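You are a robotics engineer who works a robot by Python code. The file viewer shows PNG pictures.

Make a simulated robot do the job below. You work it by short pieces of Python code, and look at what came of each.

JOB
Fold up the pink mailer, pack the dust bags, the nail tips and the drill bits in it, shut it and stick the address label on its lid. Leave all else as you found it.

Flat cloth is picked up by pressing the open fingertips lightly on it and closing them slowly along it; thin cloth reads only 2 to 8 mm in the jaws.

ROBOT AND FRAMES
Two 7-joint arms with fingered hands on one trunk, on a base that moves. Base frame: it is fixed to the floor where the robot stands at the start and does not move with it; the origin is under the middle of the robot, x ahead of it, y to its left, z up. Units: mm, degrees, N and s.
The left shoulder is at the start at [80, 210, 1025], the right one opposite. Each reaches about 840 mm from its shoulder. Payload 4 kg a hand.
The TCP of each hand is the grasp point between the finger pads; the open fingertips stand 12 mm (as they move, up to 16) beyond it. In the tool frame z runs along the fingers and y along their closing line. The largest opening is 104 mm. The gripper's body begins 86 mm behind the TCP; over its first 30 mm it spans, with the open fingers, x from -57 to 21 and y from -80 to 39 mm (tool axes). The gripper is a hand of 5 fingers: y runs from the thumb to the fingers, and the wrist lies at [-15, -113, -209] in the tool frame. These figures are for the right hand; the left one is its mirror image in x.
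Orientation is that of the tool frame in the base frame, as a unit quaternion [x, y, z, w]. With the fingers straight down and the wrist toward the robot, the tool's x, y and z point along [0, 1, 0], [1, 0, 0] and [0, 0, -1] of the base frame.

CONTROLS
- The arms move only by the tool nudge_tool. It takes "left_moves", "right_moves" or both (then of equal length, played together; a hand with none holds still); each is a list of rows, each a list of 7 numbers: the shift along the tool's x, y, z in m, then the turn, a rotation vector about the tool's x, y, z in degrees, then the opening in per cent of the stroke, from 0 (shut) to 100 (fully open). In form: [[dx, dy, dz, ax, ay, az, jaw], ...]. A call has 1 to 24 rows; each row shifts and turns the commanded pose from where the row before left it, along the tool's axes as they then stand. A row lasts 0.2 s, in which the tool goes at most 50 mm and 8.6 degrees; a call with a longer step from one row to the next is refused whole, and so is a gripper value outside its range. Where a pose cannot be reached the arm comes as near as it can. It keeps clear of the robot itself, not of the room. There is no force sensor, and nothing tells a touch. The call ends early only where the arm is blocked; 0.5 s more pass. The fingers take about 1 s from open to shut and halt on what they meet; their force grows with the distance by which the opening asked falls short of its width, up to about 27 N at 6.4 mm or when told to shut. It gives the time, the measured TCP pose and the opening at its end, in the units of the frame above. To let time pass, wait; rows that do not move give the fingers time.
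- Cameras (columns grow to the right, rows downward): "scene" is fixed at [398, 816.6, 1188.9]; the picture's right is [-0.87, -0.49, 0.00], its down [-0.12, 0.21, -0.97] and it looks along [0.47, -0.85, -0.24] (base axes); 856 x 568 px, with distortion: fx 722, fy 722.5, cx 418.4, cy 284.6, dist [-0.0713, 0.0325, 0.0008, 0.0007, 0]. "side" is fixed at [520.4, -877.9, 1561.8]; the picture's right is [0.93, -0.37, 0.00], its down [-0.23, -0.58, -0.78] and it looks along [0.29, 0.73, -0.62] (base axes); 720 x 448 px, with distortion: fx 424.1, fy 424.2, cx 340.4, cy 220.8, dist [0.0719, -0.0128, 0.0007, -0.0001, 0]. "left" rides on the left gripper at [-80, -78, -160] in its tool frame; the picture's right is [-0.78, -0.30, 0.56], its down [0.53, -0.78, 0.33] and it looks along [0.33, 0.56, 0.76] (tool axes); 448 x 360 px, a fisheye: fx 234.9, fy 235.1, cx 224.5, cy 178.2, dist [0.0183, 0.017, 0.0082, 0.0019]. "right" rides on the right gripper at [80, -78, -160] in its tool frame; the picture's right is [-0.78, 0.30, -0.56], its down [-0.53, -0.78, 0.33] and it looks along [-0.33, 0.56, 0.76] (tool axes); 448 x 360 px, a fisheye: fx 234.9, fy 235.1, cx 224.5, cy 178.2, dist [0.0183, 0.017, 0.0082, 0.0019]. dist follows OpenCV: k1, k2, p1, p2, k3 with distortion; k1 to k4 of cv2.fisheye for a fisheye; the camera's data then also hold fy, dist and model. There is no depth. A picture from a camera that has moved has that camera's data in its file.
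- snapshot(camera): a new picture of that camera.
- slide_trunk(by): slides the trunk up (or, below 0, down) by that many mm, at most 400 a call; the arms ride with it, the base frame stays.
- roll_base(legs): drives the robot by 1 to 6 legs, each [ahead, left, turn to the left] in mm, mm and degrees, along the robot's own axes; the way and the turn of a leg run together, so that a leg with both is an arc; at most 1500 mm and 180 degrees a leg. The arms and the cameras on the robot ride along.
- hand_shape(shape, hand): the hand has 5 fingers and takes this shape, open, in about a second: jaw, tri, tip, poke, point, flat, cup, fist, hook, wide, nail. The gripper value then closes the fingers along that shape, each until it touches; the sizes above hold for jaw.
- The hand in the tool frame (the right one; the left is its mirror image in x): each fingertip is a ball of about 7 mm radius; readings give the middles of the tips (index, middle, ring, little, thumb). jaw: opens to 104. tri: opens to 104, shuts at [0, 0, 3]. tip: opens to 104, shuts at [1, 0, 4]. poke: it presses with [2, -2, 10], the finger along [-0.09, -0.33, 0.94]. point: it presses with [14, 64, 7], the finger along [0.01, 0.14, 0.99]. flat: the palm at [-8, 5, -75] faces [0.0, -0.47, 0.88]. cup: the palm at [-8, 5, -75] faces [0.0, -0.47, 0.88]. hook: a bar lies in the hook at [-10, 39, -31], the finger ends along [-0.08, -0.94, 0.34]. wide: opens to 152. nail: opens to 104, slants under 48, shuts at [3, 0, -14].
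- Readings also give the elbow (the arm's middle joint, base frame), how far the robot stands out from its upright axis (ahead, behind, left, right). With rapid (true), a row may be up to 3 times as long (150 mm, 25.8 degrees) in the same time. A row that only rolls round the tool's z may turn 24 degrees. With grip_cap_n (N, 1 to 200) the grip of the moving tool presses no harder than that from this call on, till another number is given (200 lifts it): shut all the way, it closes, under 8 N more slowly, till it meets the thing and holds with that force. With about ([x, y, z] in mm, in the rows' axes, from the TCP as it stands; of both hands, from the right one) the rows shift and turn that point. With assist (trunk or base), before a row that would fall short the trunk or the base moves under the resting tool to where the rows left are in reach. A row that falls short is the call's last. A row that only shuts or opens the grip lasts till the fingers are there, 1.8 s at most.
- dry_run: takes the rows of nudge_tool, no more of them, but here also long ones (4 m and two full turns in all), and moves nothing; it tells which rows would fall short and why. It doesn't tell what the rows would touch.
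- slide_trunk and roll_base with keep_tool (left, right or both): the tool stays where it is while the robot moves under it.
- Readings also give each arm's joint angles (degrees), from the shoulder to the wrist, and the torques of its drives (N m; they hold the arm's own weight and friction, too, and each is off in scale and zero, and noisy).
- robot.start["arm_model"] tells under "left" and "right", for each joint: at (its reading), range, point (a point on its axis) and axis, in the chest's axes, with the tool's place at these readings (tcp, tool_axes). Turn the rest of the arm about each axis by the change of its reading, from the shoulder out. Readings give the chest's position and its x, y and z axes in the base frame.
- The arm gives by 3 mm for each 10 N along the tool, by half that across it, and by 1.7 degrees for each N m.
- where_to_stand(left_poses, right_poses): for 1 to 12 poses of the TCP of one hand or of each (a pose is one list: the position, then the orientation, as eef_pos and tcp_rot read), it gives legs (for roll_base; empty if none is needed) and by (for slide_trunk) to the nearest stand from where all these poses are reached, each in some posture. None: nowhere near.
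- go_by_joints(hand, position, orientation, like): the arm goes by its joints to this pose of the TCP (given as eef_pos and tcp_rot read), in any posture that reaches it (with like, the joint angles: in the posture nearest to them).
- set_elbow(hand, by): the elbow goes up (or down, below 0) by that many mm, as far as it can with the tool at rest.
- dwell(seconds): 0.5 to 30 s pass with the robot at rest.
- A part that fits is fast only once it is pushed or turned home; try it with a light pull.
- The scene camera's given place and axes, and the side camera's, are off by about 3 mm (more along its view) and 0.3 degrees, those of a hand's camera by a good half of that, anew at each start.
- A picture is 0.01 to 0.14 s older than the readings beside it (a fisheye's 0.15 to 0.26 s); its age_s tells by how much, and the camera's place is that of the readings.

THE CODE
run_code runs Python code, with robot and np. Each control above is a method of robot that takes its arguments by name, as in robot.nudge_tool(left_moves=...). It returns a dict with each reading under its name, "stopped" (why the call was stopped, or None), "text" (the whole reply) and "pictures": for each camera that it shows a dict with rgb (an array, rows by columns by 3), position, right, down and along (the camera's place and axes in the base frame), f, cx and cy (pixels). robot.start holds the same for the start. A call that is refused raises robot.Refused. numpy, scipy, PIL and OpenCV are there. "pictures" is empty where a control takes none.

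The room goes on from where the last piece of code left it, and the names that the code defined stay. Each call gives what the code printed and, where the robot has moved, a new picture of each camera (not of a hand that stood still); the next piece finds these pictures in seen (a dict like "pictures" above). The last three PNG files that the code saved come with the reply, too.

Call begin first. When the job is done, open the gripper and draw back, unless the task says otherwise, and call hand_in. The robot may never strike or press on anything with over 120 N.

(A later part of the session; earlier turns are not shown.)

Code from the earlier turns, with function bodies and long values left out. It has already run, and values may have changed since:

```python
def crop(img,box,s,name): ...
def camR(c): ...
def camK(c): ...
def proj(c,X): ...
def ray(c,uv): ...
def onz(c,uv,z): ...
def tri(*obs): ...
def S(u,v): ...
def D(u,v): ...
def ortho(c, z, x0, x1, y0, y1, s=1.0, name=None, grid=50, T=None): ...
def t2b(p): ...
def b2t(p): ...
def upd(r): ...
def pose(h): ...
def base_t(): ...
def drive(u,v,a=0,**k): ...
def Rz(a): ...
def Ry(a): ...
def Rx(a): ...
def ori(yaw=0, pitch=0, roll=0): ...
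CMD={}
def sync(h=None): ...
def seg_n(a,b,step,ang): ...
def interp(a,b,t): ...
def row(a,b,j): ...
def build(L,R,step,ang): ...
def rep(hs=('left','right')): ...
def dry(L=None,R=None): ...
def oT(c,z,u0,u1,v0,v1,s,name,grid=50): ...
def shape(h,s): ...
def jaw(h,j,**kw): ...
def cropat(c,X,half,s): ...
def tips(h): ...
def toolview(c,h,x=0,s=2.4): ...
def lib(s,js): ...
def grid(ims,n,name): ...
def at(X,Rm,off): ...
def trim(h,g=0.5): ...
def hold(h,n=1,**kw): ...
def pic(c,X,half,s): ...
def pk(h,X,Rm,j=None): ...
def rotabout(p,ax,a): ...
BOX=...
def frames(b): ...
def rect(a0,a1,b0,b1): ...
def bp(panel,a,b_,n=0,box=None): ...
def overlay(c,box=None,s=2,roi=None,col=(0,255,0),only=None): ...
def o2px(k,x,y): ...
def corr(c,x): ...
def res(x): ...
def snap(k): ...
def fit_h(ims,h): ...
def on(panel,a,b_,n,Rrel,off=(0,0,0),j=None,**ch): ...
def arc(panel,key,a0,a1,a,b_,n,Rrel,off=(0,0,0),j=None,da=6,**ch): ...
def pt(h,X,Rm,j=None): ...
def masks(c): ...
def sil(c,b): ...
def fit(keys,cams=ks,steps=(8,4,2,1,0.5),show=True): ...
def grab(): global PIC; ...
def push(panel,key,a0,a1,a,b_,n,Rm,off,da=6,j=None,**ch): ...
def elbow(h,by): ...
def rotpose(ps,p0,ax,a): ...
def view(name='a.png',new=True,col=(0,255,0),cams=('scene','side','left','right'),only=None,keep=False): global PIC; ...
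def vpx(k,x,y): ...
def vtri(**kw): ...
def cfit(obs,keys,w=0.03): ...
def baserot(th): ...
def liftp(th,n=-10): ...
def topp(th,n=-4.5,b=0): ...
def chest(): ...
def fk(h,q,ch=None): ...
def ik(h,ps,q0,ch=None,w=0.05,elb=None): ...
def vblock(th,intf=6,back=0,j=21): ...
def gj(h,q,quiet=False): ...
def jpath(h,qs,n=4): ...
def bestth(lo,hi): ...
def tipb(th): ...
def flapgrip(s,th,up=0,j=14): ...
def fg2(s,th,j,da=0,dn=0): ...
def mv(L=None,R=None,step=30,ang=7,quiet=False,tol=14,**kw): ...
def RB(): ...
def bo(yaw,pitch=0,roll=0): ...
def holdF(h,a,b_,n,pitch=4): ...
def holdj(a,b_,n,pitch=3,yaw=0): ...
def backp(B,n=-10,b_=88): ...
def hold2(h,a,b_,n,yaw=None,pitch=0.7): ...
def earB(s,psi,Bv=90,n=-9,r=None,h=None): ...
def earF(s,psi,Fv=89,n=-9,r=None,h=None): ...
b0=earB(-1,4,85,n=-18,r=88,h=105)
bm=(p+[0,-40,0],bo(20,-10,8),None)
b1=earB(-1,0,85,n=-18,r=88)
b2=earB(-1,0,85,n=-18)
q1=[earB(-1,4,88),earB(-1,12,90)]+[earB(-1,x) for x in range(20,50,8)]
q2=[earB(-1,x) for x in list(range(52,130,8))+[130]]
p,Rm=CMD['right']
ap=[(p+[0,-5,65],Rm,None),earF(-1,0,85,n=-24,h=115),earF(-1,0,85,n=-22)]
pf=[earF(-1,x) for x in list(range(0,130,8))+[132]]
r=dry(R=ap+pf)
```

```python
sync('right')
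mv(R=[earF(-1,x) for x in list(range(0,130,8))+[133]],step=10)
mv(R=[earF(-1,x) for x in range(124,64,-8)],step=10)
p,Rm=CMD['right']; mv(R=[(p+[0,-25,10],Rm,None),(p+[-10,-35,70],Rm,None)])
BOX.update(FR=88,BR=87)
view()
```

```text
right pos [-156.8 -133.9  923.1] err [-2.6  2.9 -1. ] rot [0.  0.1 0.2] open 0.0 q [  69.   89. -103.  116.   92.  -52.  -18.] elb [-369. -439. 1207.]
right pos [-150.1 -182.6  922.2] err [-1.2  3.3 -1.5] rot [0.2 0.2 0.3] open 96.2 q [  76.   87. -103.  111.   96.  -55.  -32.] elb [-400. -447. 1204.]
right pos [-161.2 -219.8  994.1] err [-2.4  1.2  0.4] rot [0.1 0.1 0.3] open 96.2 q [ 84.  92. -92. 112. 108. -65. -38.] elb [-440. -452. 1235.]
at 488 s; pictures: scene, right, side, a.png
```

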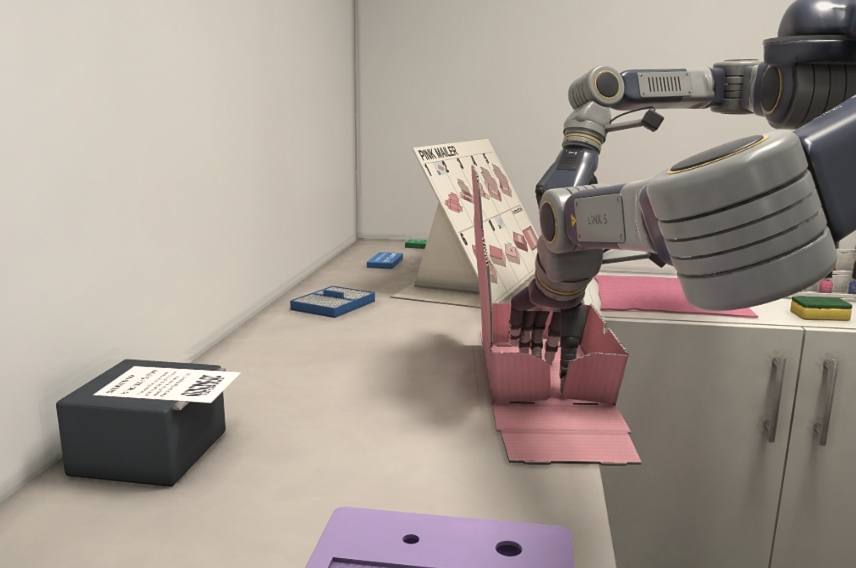

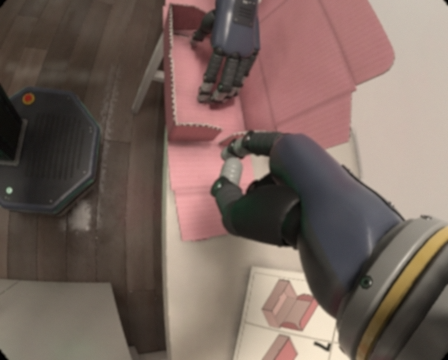

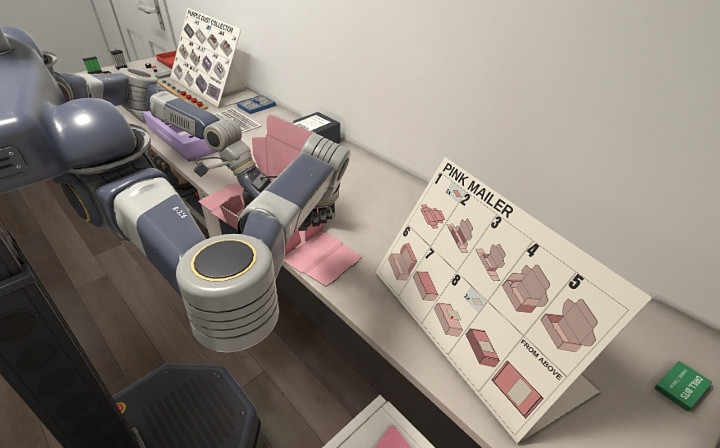

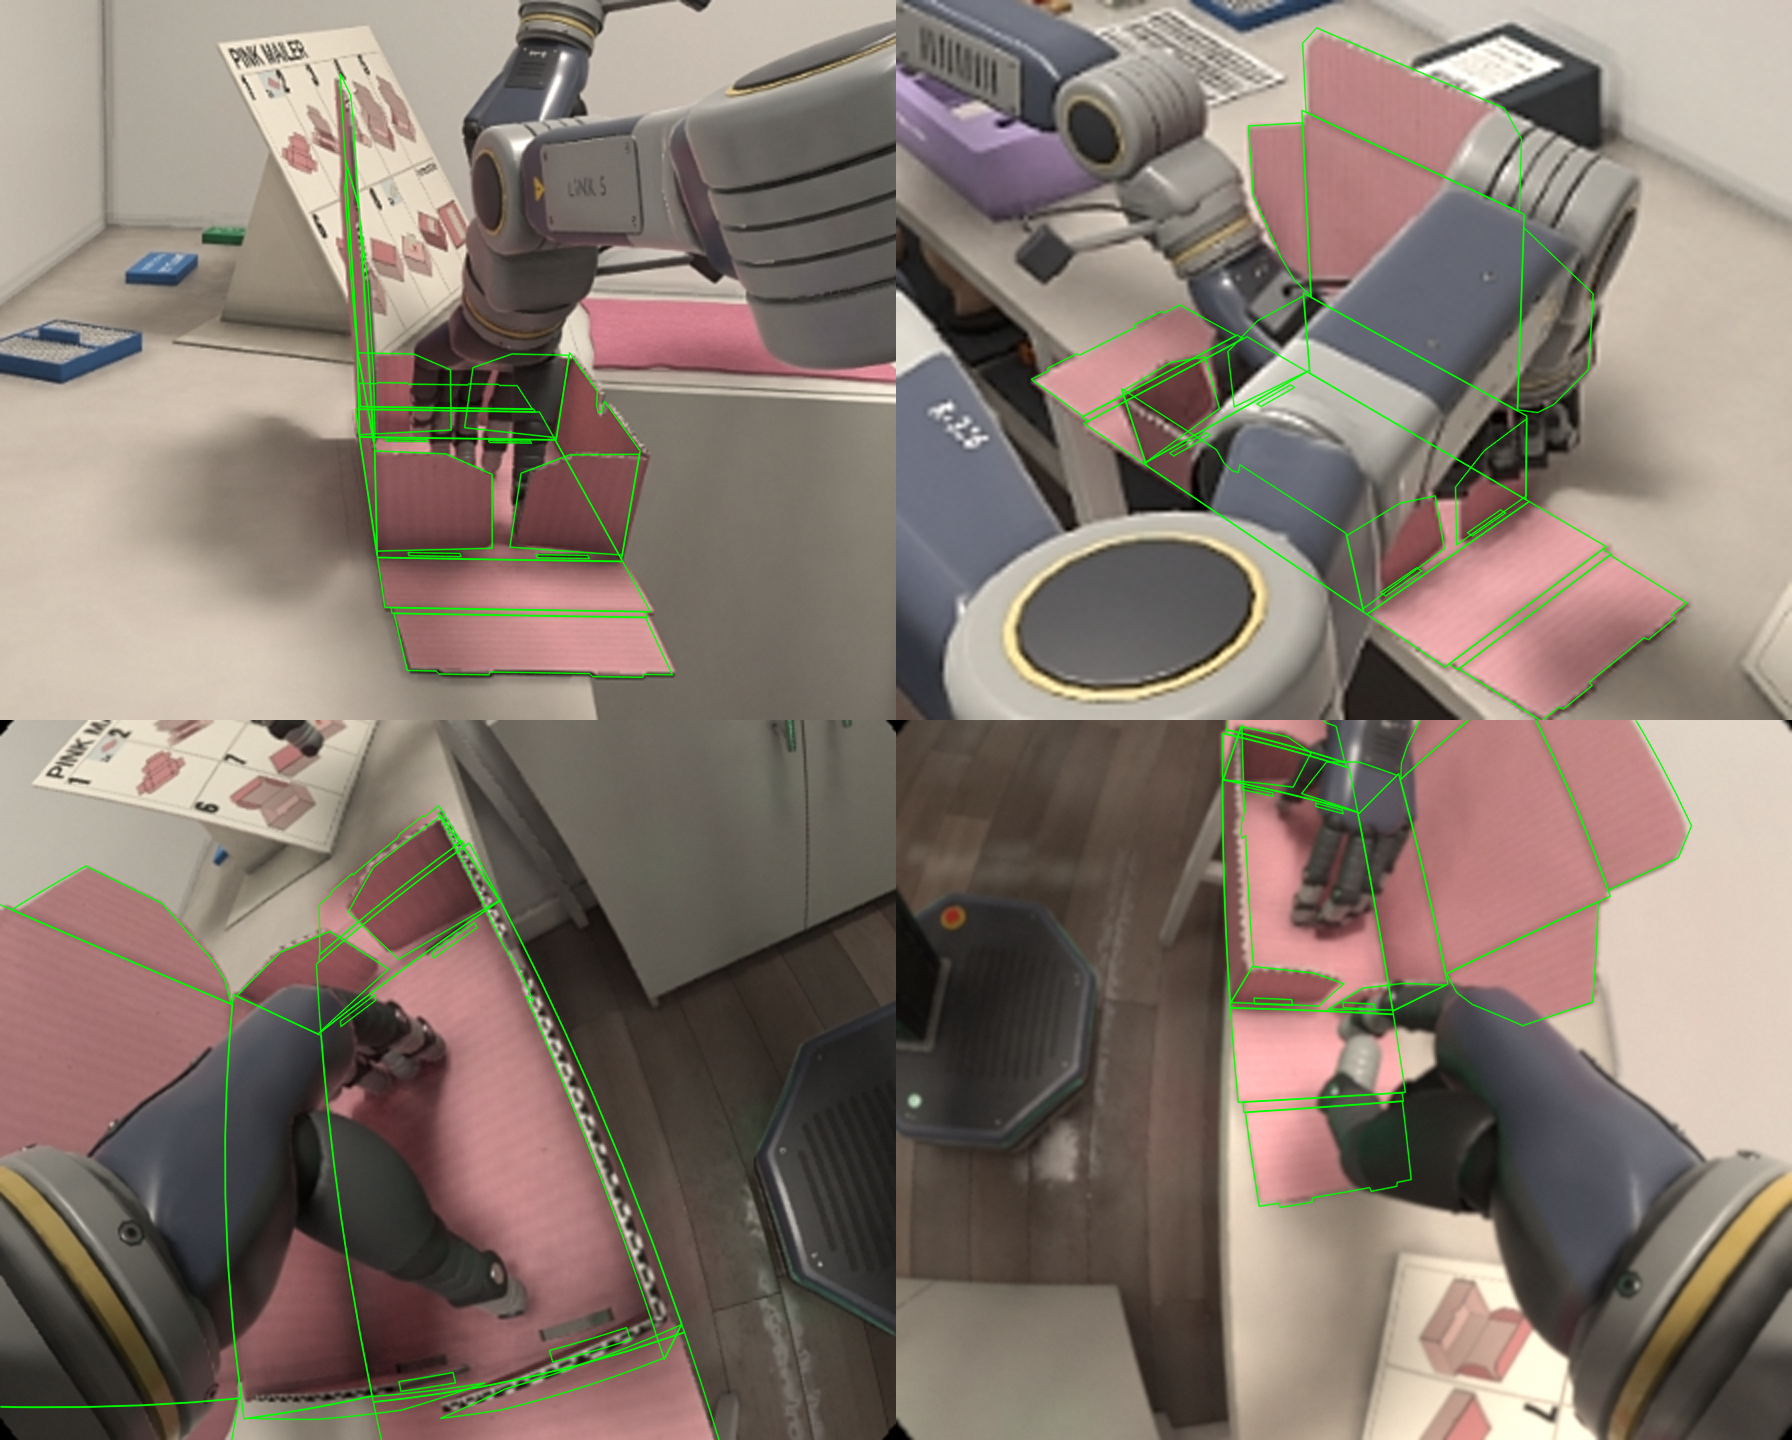

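```python
sync('right')
Rr=bo(35,-5)
def fp(Fv,n,h=48,b_=-75): return pt('right',bp('F',-70.3-h,b_,n,dict(BOX,F=Fv)),Rr)
pa=[fp(82,-28,125,-110),fp(82,-28),fp(84,-12),fp(96,-9)]
r=dry(R=pa)
if 'every row' in r['text']:
    mv(R=pa[:2],step=20); mv(R=pa[2:],step=5); view(name='b.png'); mv(R=[fp(84,-14),fp(82,-28),fp(82,-28,125,-110)],step=12)
    view()
```

```text
every row is in reach
right fingertips at the last pose, as now bent (base frame): [[642.0, -116.0, 911.0], [633.0, -183.0, 974.0], [644.0, -192.0, 980.0], [656.0, -198.0, 984.0], [626.0, -139.0, 941.0]]
right pos [-245.9 -127.9  910.4] err [ 1.2  1.4 -3.3] rot [-0.2 -0.2  0. ] open 96.2 q [  91.   78. -118.  138.   53.  -49.   13.] elb [-476. -448. 1166.]
right pos [-217.2 -124.2  916.1] err [-0.4  1.6 -2.7] rot [-0.3 -0.3  0.2] open 96.2 q [  85.   78. -112.  134.   58.  -51.   14.] elb [-447. -447. 1168.]
right pos [-252.1 -163.6  985.5] err [ 1.6  1.7 -4.5] rot [-0.3 -0.3  0.1] open 96.2 q [101.  95. -99. 141.  88. -48.  -3.] elb [-531. -442. 1255.]
at 496 s; pictures: scene, right, side, b.png, a.png
```

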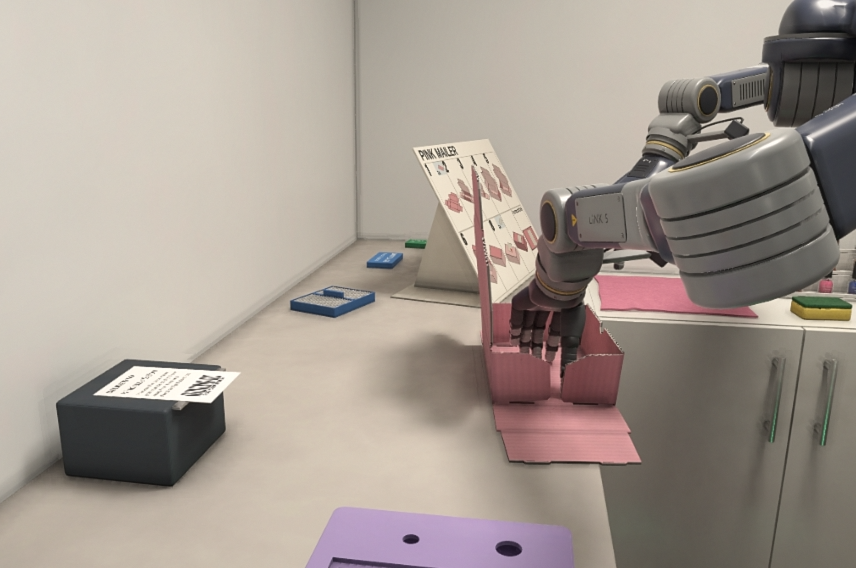

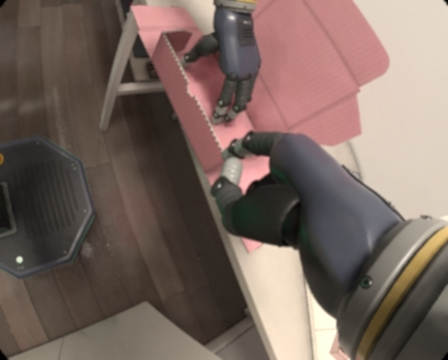

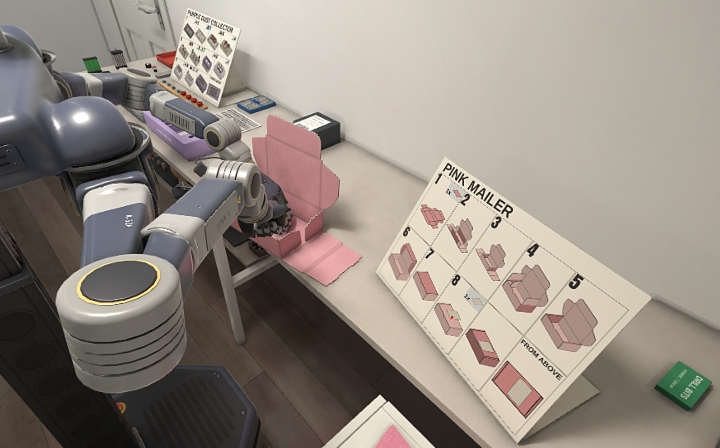

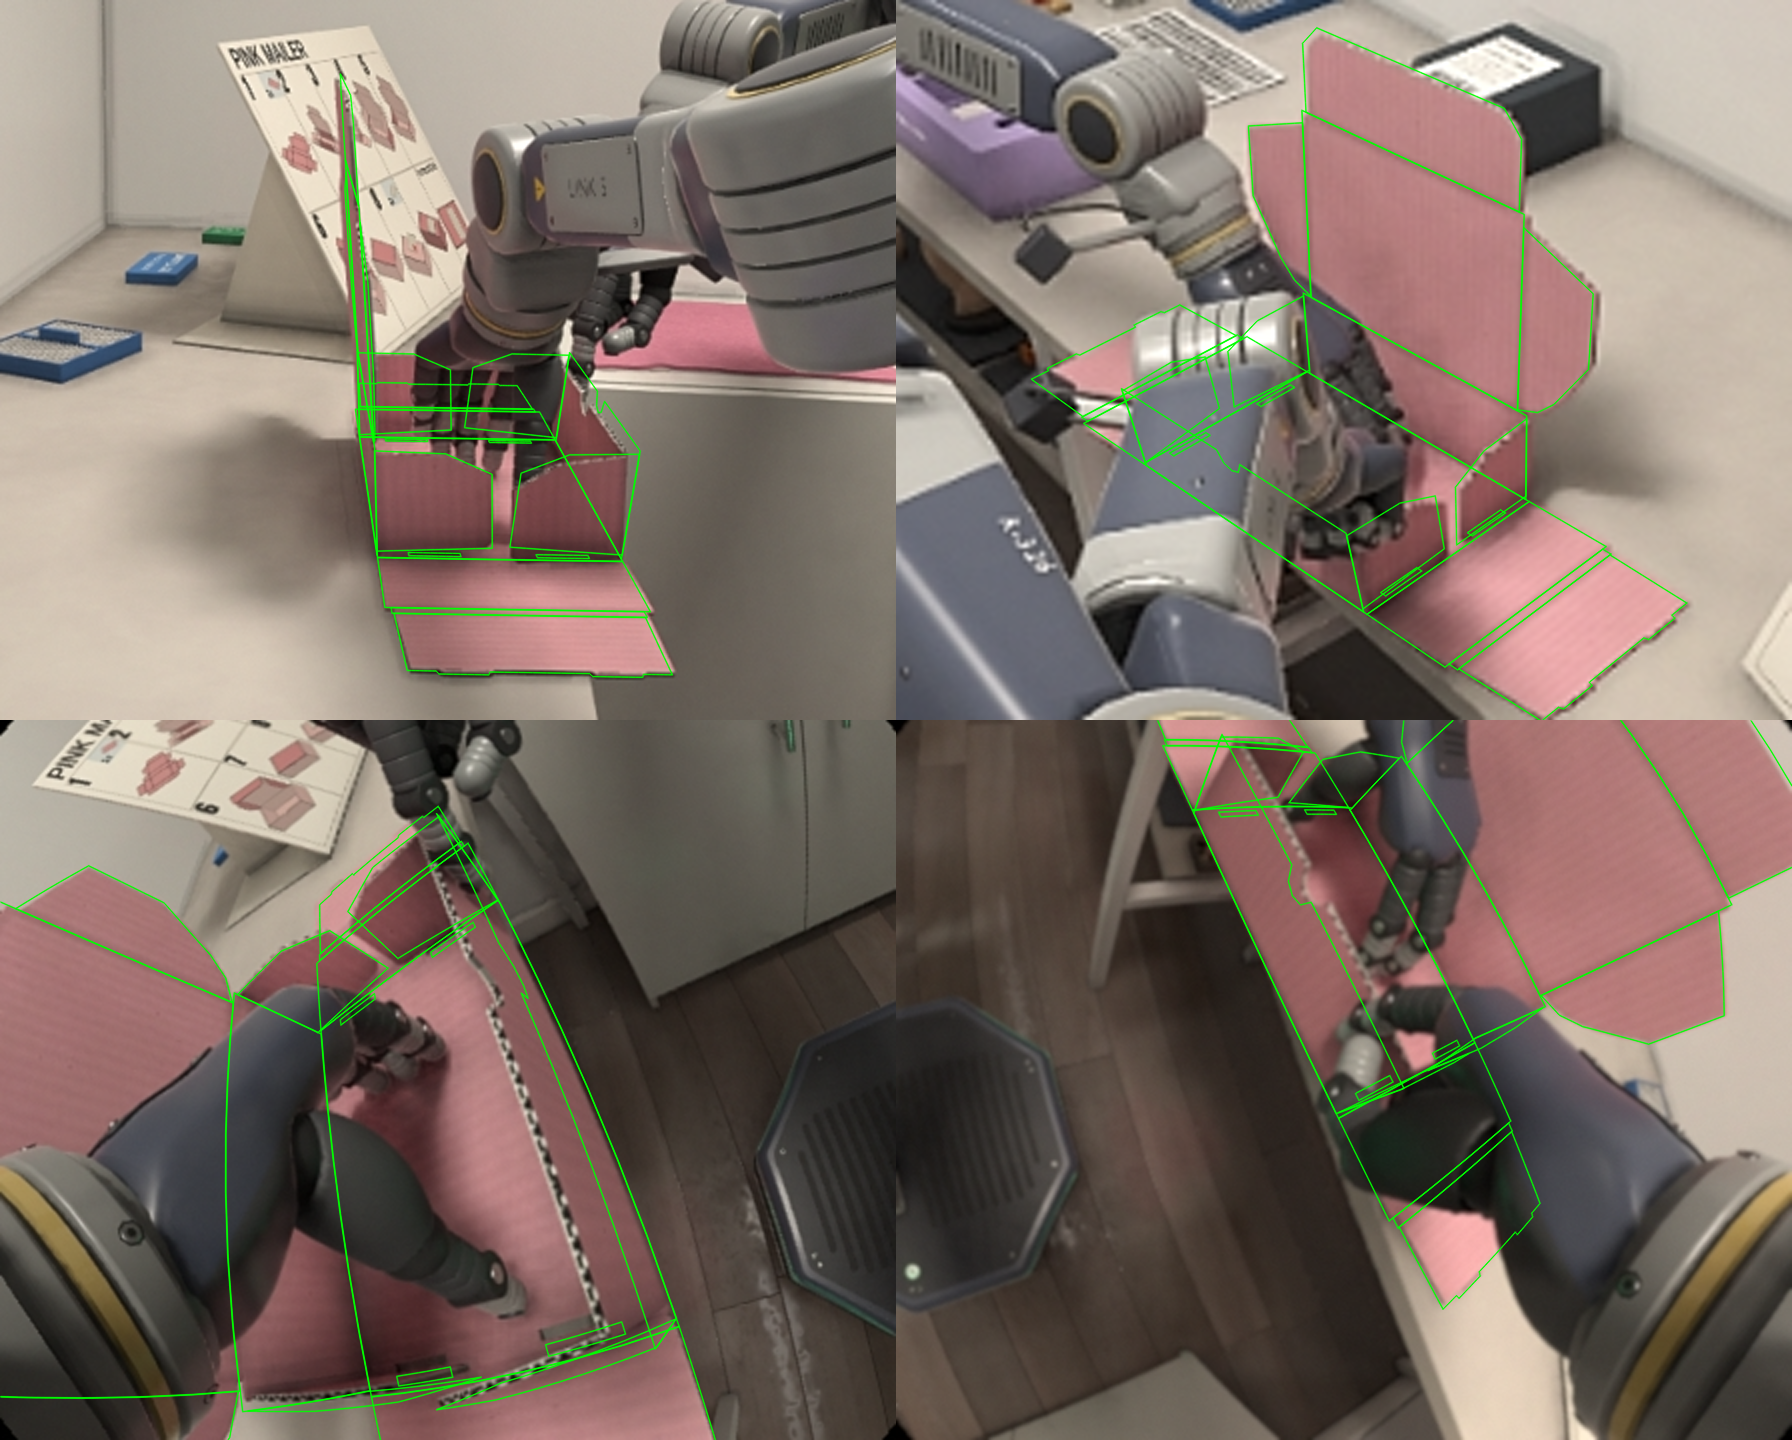

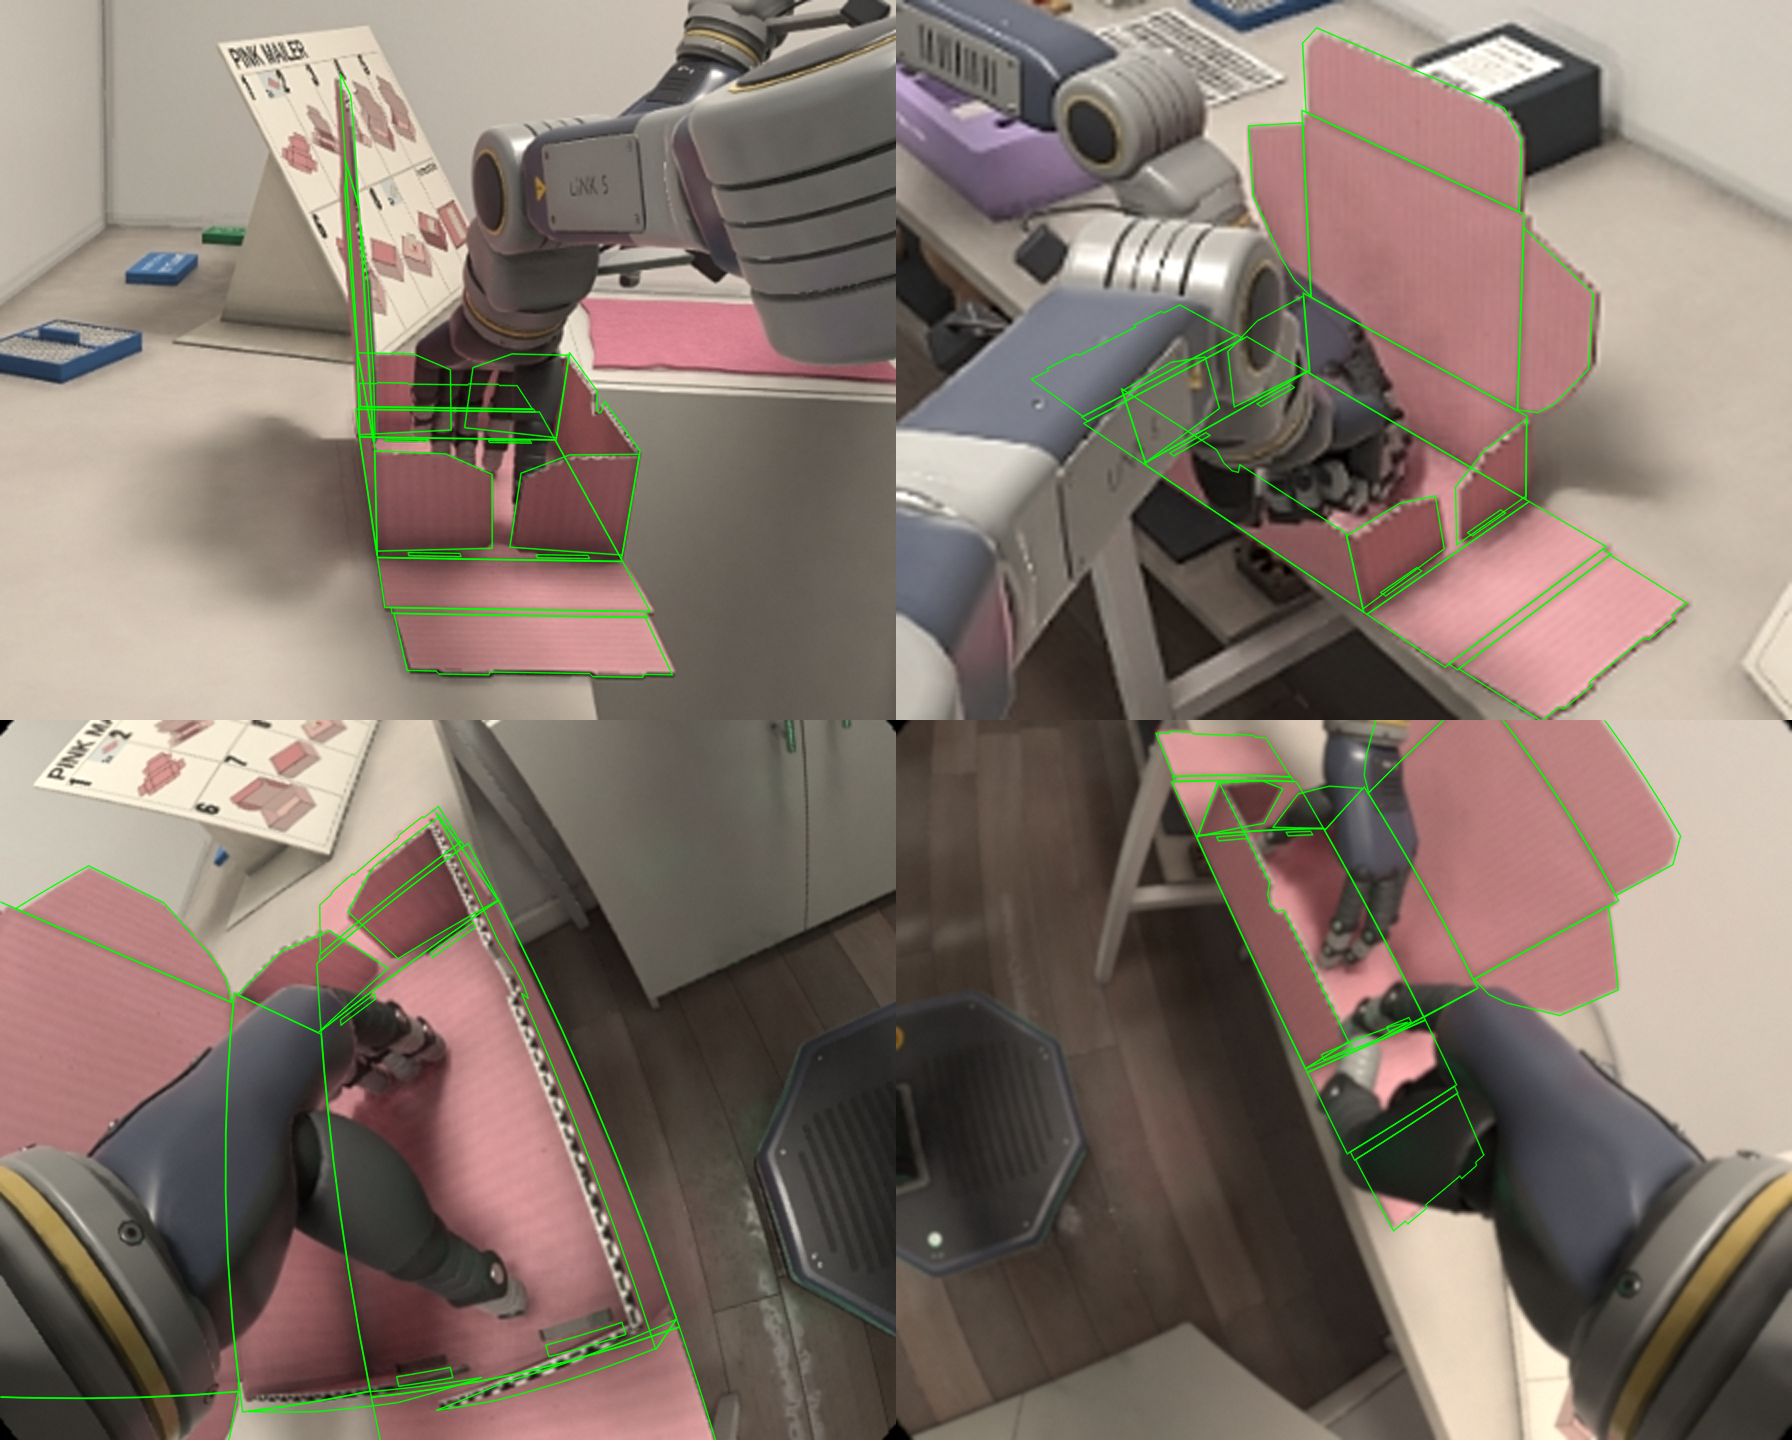

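```python
BOX.update(F=87)
mv(L=[hold2('left',-12,24,20,pitch=0)],step=10); sync()
mv(L=[hold2('left',-12,28,125,pitch=0),hold2('left',-60,170,135,yaw=-60,pitch=5)],step=25)
shape('left','point'); shape('right','jaw')
drive(-655,59); sync(); rep()
pr=[hold2('right',-25,-100,125,yaw=80),hold2('right',-12,-100,110),hold2('right',-12,-100,22,pitch=0)]
r=dry(R=pr)
if 'every row' in r['text']:
    mv(R=pr,step=25); sync('right'); print(tips('right'))
    view()
```

```text
left pos [-129.4   29.8  888.5] err [-0.5 -0.7  1.8] rot [-0.  -0.2 -0. ] open 101.3 q [  31.   72. -102.   99.   75.  -45.   -9.] elb [-217.  432. 1130.]
left pos [-194.3  169.3 1001. ] err [-0.6 -0.9 -0.7] rot [-0.4 -0.2  0.2] open 101.1 q [ 73.  81. -94. 135.  73. -52.  12.] elb [-382.  557. 1175.]
left point 0.0 [[-14.4, 62.0, 0.4], [9.5, -6.9, -54.5], [25.0, -10.3, -59.7], [35.7, -9.6, -63.4], [-19.3, 33.1, -27.6]]
right jaw 90.3 [[6.2, 58.4, 2.5], [-11.3, 51.5, 3.9], [-26.1, 51.9, 2.5], [-43.0, 48.1, -14.2], [1.3, -56.1, 2.9]]
base [-664.2   56.4   -0.3]
left pos [-322.6  169.6  999.9] err [0. 0. 0.] rot [0. 0. 0.] open 0.0 q [ 73.  82. -94. 135.  74. -52.  11.] elb [-510.  558. 1178.]
right pos [-379.5 -164.6  986.2] err [0. 0. 0.] rot [0. 0. 0.] open 95.2 q [102.  96. -98. 141.  89. -48.  -3.] elb [-661. -440. 1251.]
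every row is in reach
right fingertips at the last pose, as now bent (base frame): [[681.0, -60.0, 887.0], [696.0, -53.0, 886.0], [711.0, -47.0, 889.0], [727.0, -43.0, 909.0], [730.0, -168.0, 890.0]]
right pos [-115.   -92.   889.6] err [-0.3  0.7  0.9] rot [-0.2  0.1  0.2] open 95.2 q [ 37.  75. -91.  60. 114. -70. -77.] elb [-361. -343. 1142.]
[[-123.1  -33.8  886.9]
 [-105.9  -32.4  885.2]
 [ -89.9  -32.6  888. ]
 [ -73.5  -33.8  908.9]
 [-113.1 -151.9  888.2]]
at 508 s; pictures: scene, right, left, side, a.png
```

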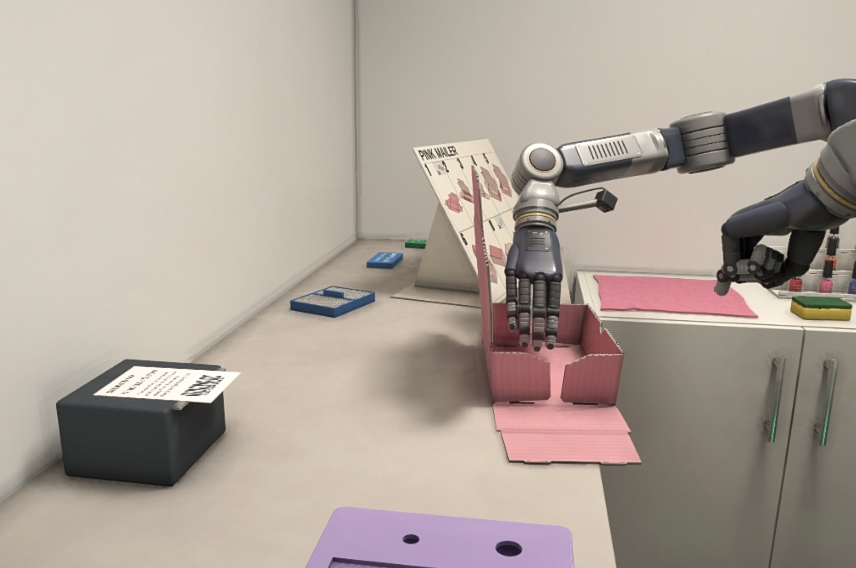

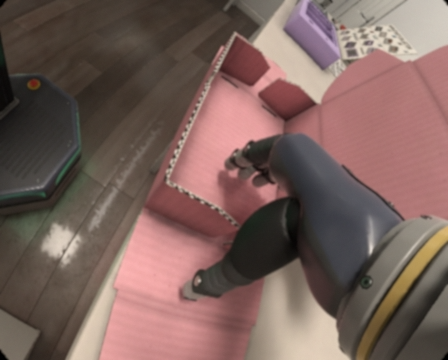

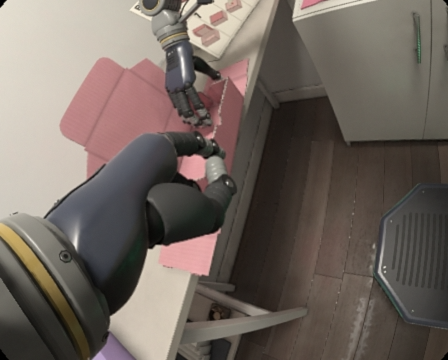

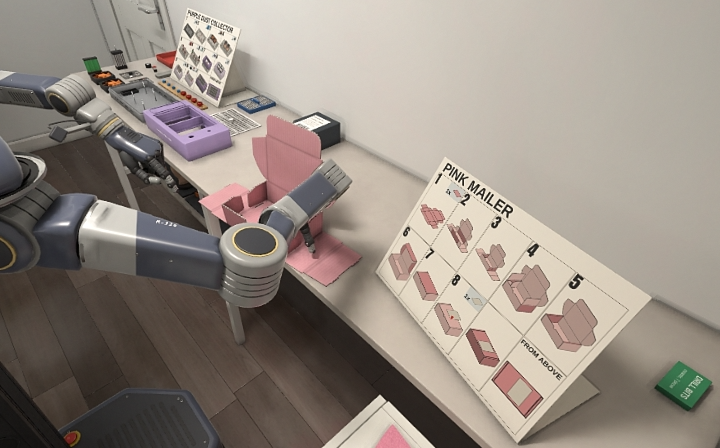

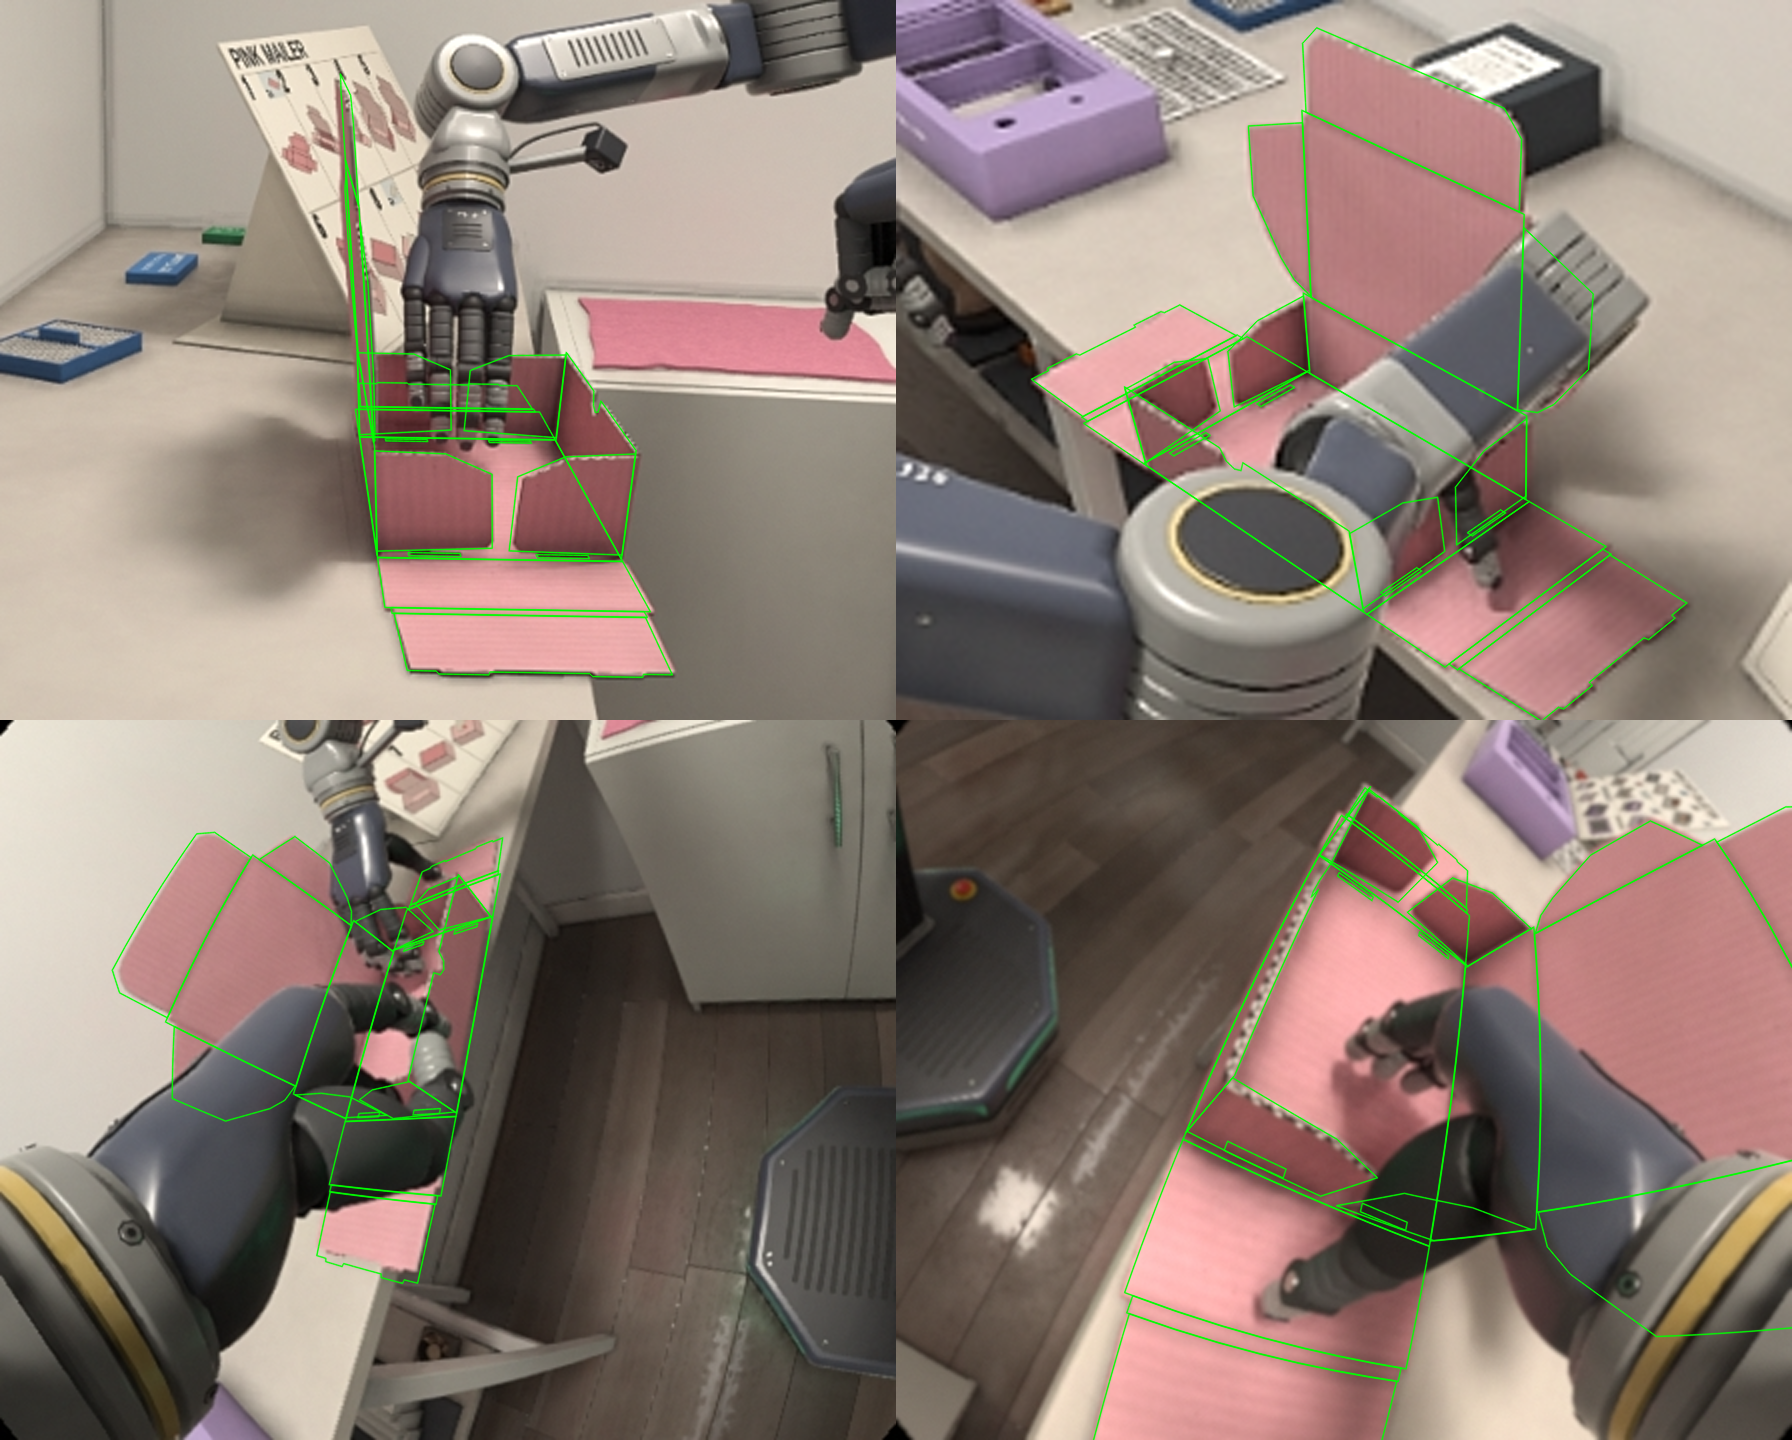

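```python
mv(R=[hold2('right',-12,-100,-4,pitch=-2.5)],step=8,tol=20); print(tips('right'))
def lift(s,th,r=124,n=-15,a=-68,yaw=35,pitch=35):
    hd='left' if s>0 else 'right'; nm='SL' if s>0 else 'SR'
    Rm=bo(-s*yaw,pitch); C=bp(nm,a,s*(109+r),n,dict(BOX,**{nm:th}))
    return pt(hd,C+25*(Rm@np.array([0,0.14,0.99])),Rm)
l0=lift(1,0,r=150,n=40,a=-135); l1=lift(1,0,r=145,n=-24,a=-110); l2=lift(1,0,n=-24)
pl=[lift(1,t) for t in range(0,51,5)]
r=dry(L=[l0,l1,l2]+pl+[lift(1,75,r=118,pitch=25,yaw=45),lift(1,100,r=115,pitch=15,yaw=55)])
if 'every row' in r['text']:
    mv(L=[l0,l1],step=25); sync('left'); mv(L=[l2],step=10); print(tips('left'))
    view()
```

```text
right pos [-115.5  -92.   873.4] err [-0.8  0.6 10.7] rot [ 2.4 -0.6 -0.5] open 93.6 q [ 37.  72. -91.  58. 112. -68. -79.] elb [-366. -342. 1130.]
[[-122.8  -33.8  870.7]
 [-107.4  -32.4  871.3]
 [ -89.6  -32.9  872.3]
 [ -73.5  -34.4  893.4]
 [-114.3 -151.9  871.9]]
every row is in reach
left fingertips at the last pose, as now bent (base frame): [[577.0, 40.0, 958.0], [515.0, 100.0, 995.0], [518.0, 115.0, 999.0], [523.0, 126.0, 1004.0], [541.0, 54.0, 976.0]]
left pos [-276.9  275.3  786.4] err [-0.   0.  -0.3] rot [-0.  -0.2  0. ] open 95.9 q [  72.  -22.  -17.   96.   68.  -79. -102.] elb [-628.  148.  948.]
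left pos [-232.5  259.3  788.1] err [ 0.3 -0.   1.4] rot [0.1 0.  0.1] open 95.9 q [ 71. -18. -27.  93.  67. -69. -98.] elb [-626.  166.  945.]
[[-193.2  223.5  824.4]
 [-261.1  286.9  830.9]
 [-259.3  301.9  832.4]
 [-256.3  313.8  837.4]
 [-232.5  239.1  827.7]]
at 519 s; pictures: scene, right, left, side, a.png
```

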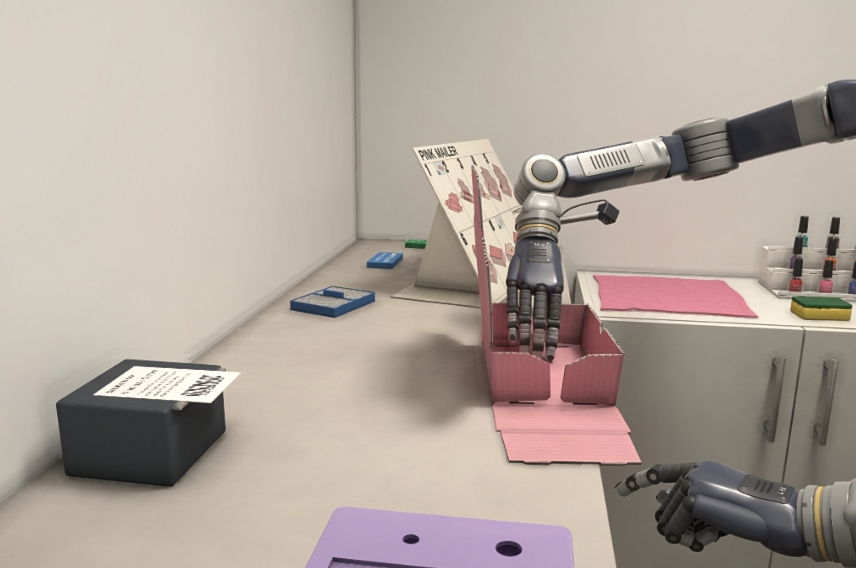

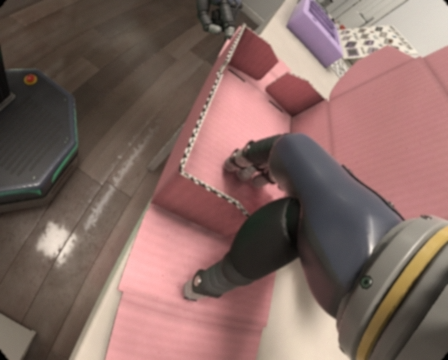

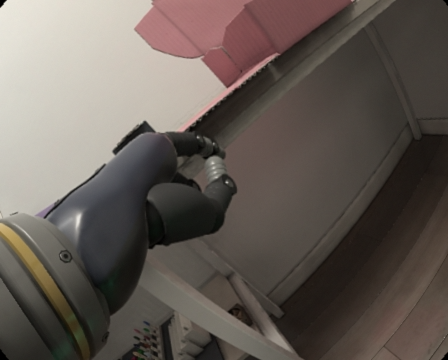

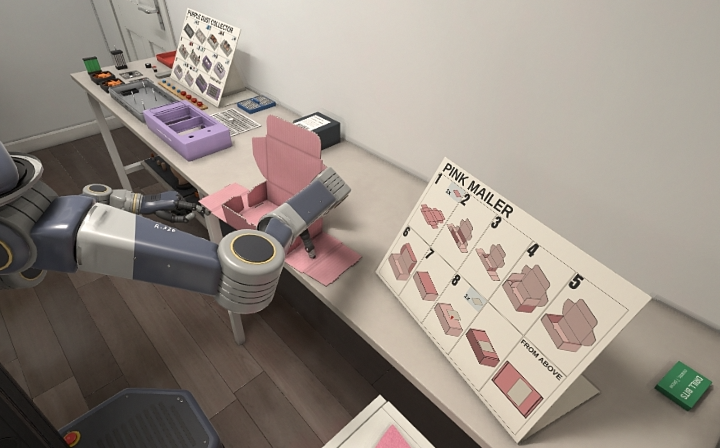

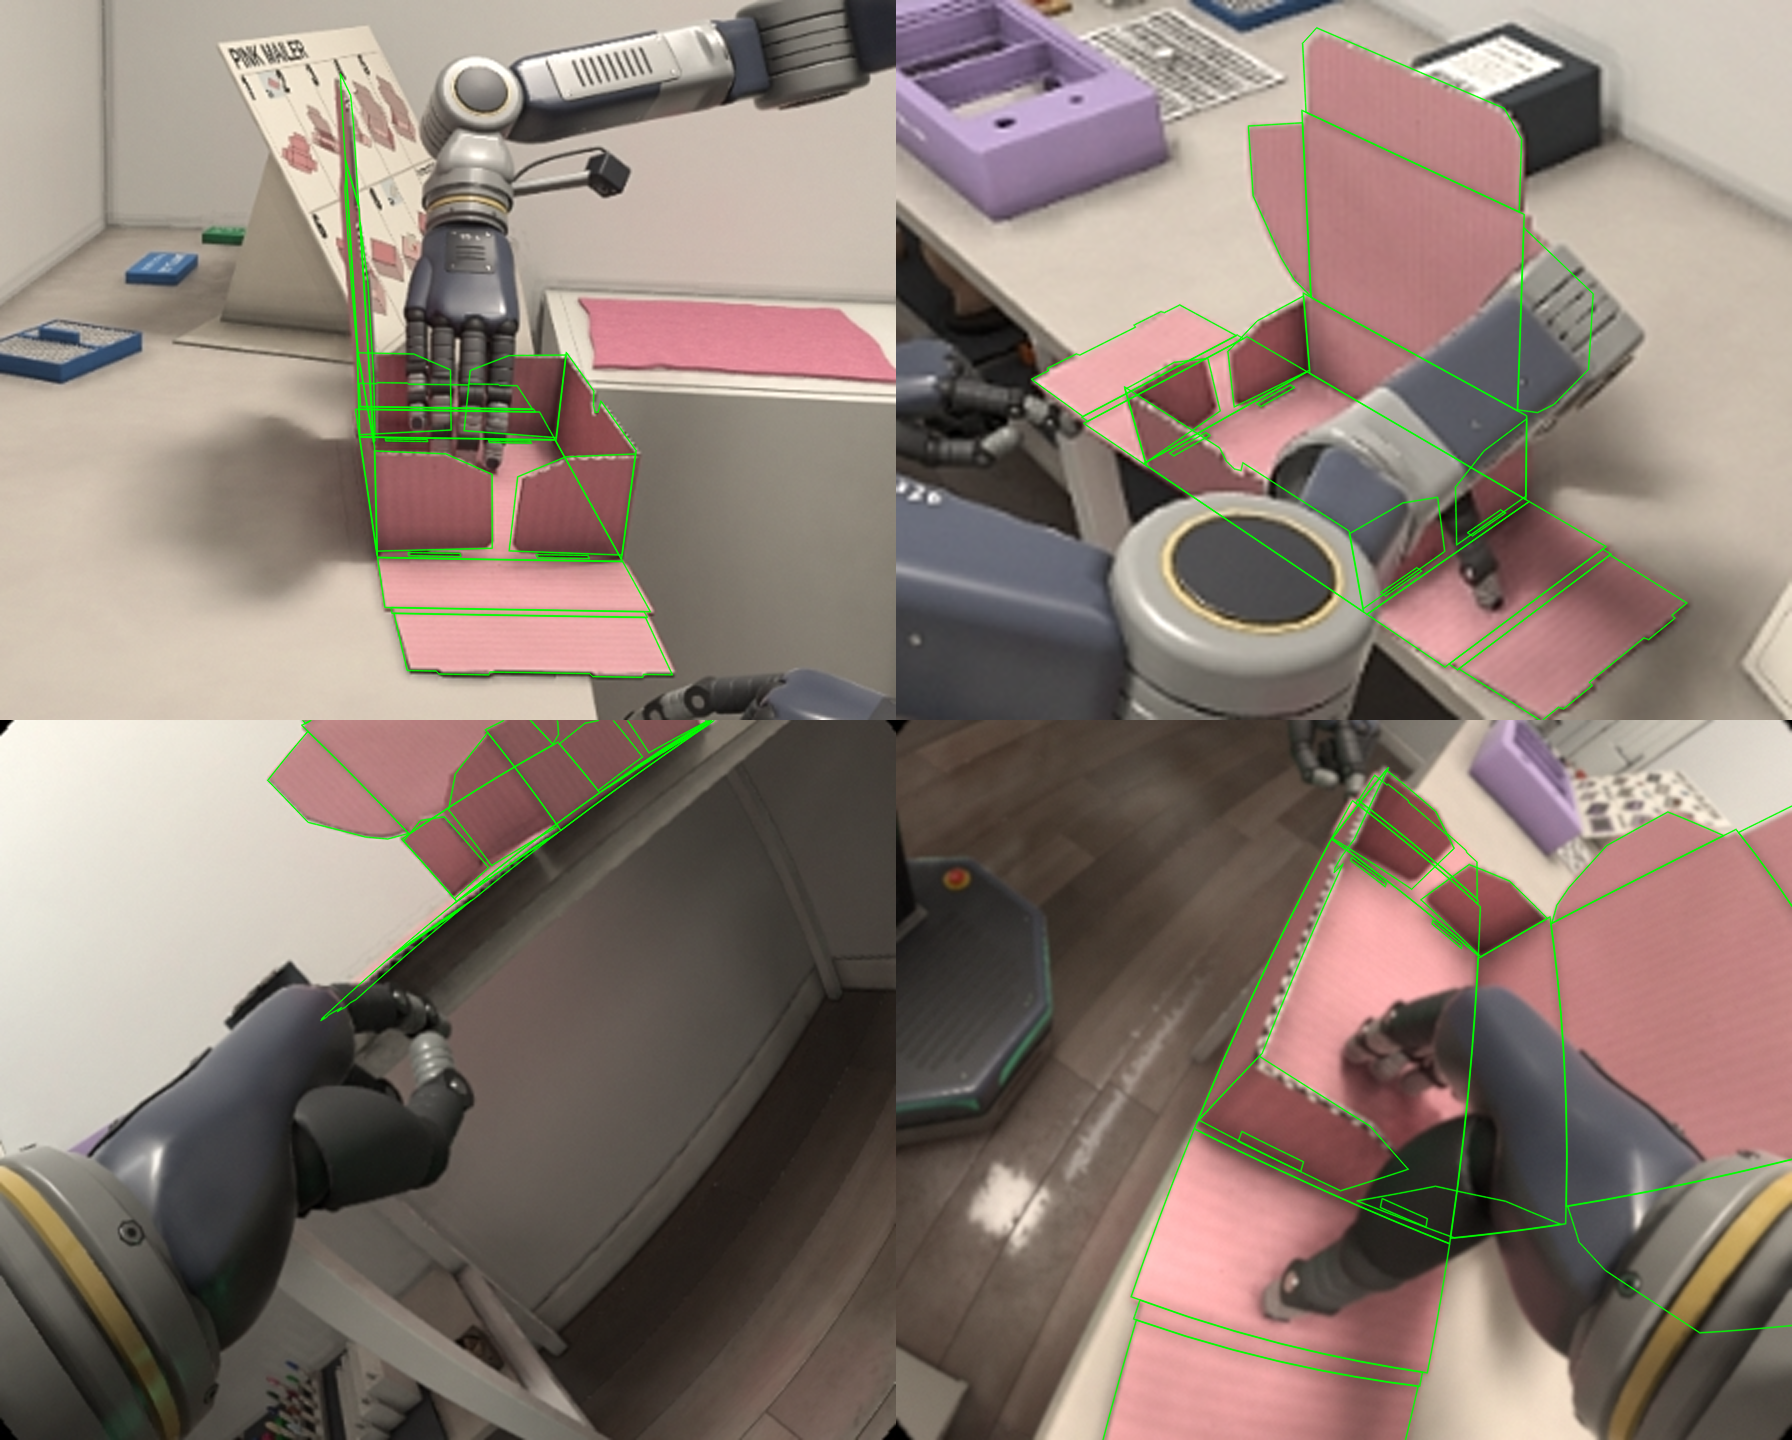

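```python
r=dry(L=pl)
if 'every row' in r['text']:
    mv(L=pl,step=12)
    BOX.update(SL=40,PL=12,IL=10)
    view()
```

```text
every row is in reach
left fingertips at the last pose, as now bent (base frame): [[541.0, 129.0, 933.0], [455.0, 165.0, 939.0], [452.0, 180.0, 942.0], [451.0, 193.0, 946.0], [499.0, 130.0, 936.0]]
left pos [-229.4  228.4  897.2] err [-0.4  1.7  1.2] rot [ 0.1 -0.2  0.2] open 0.0 q [ 68. -22. -33. 115.  56. -70. -76.] elb [-639.  157.  949.]
at 524 s; pictures: scene, left, side, a.png
```

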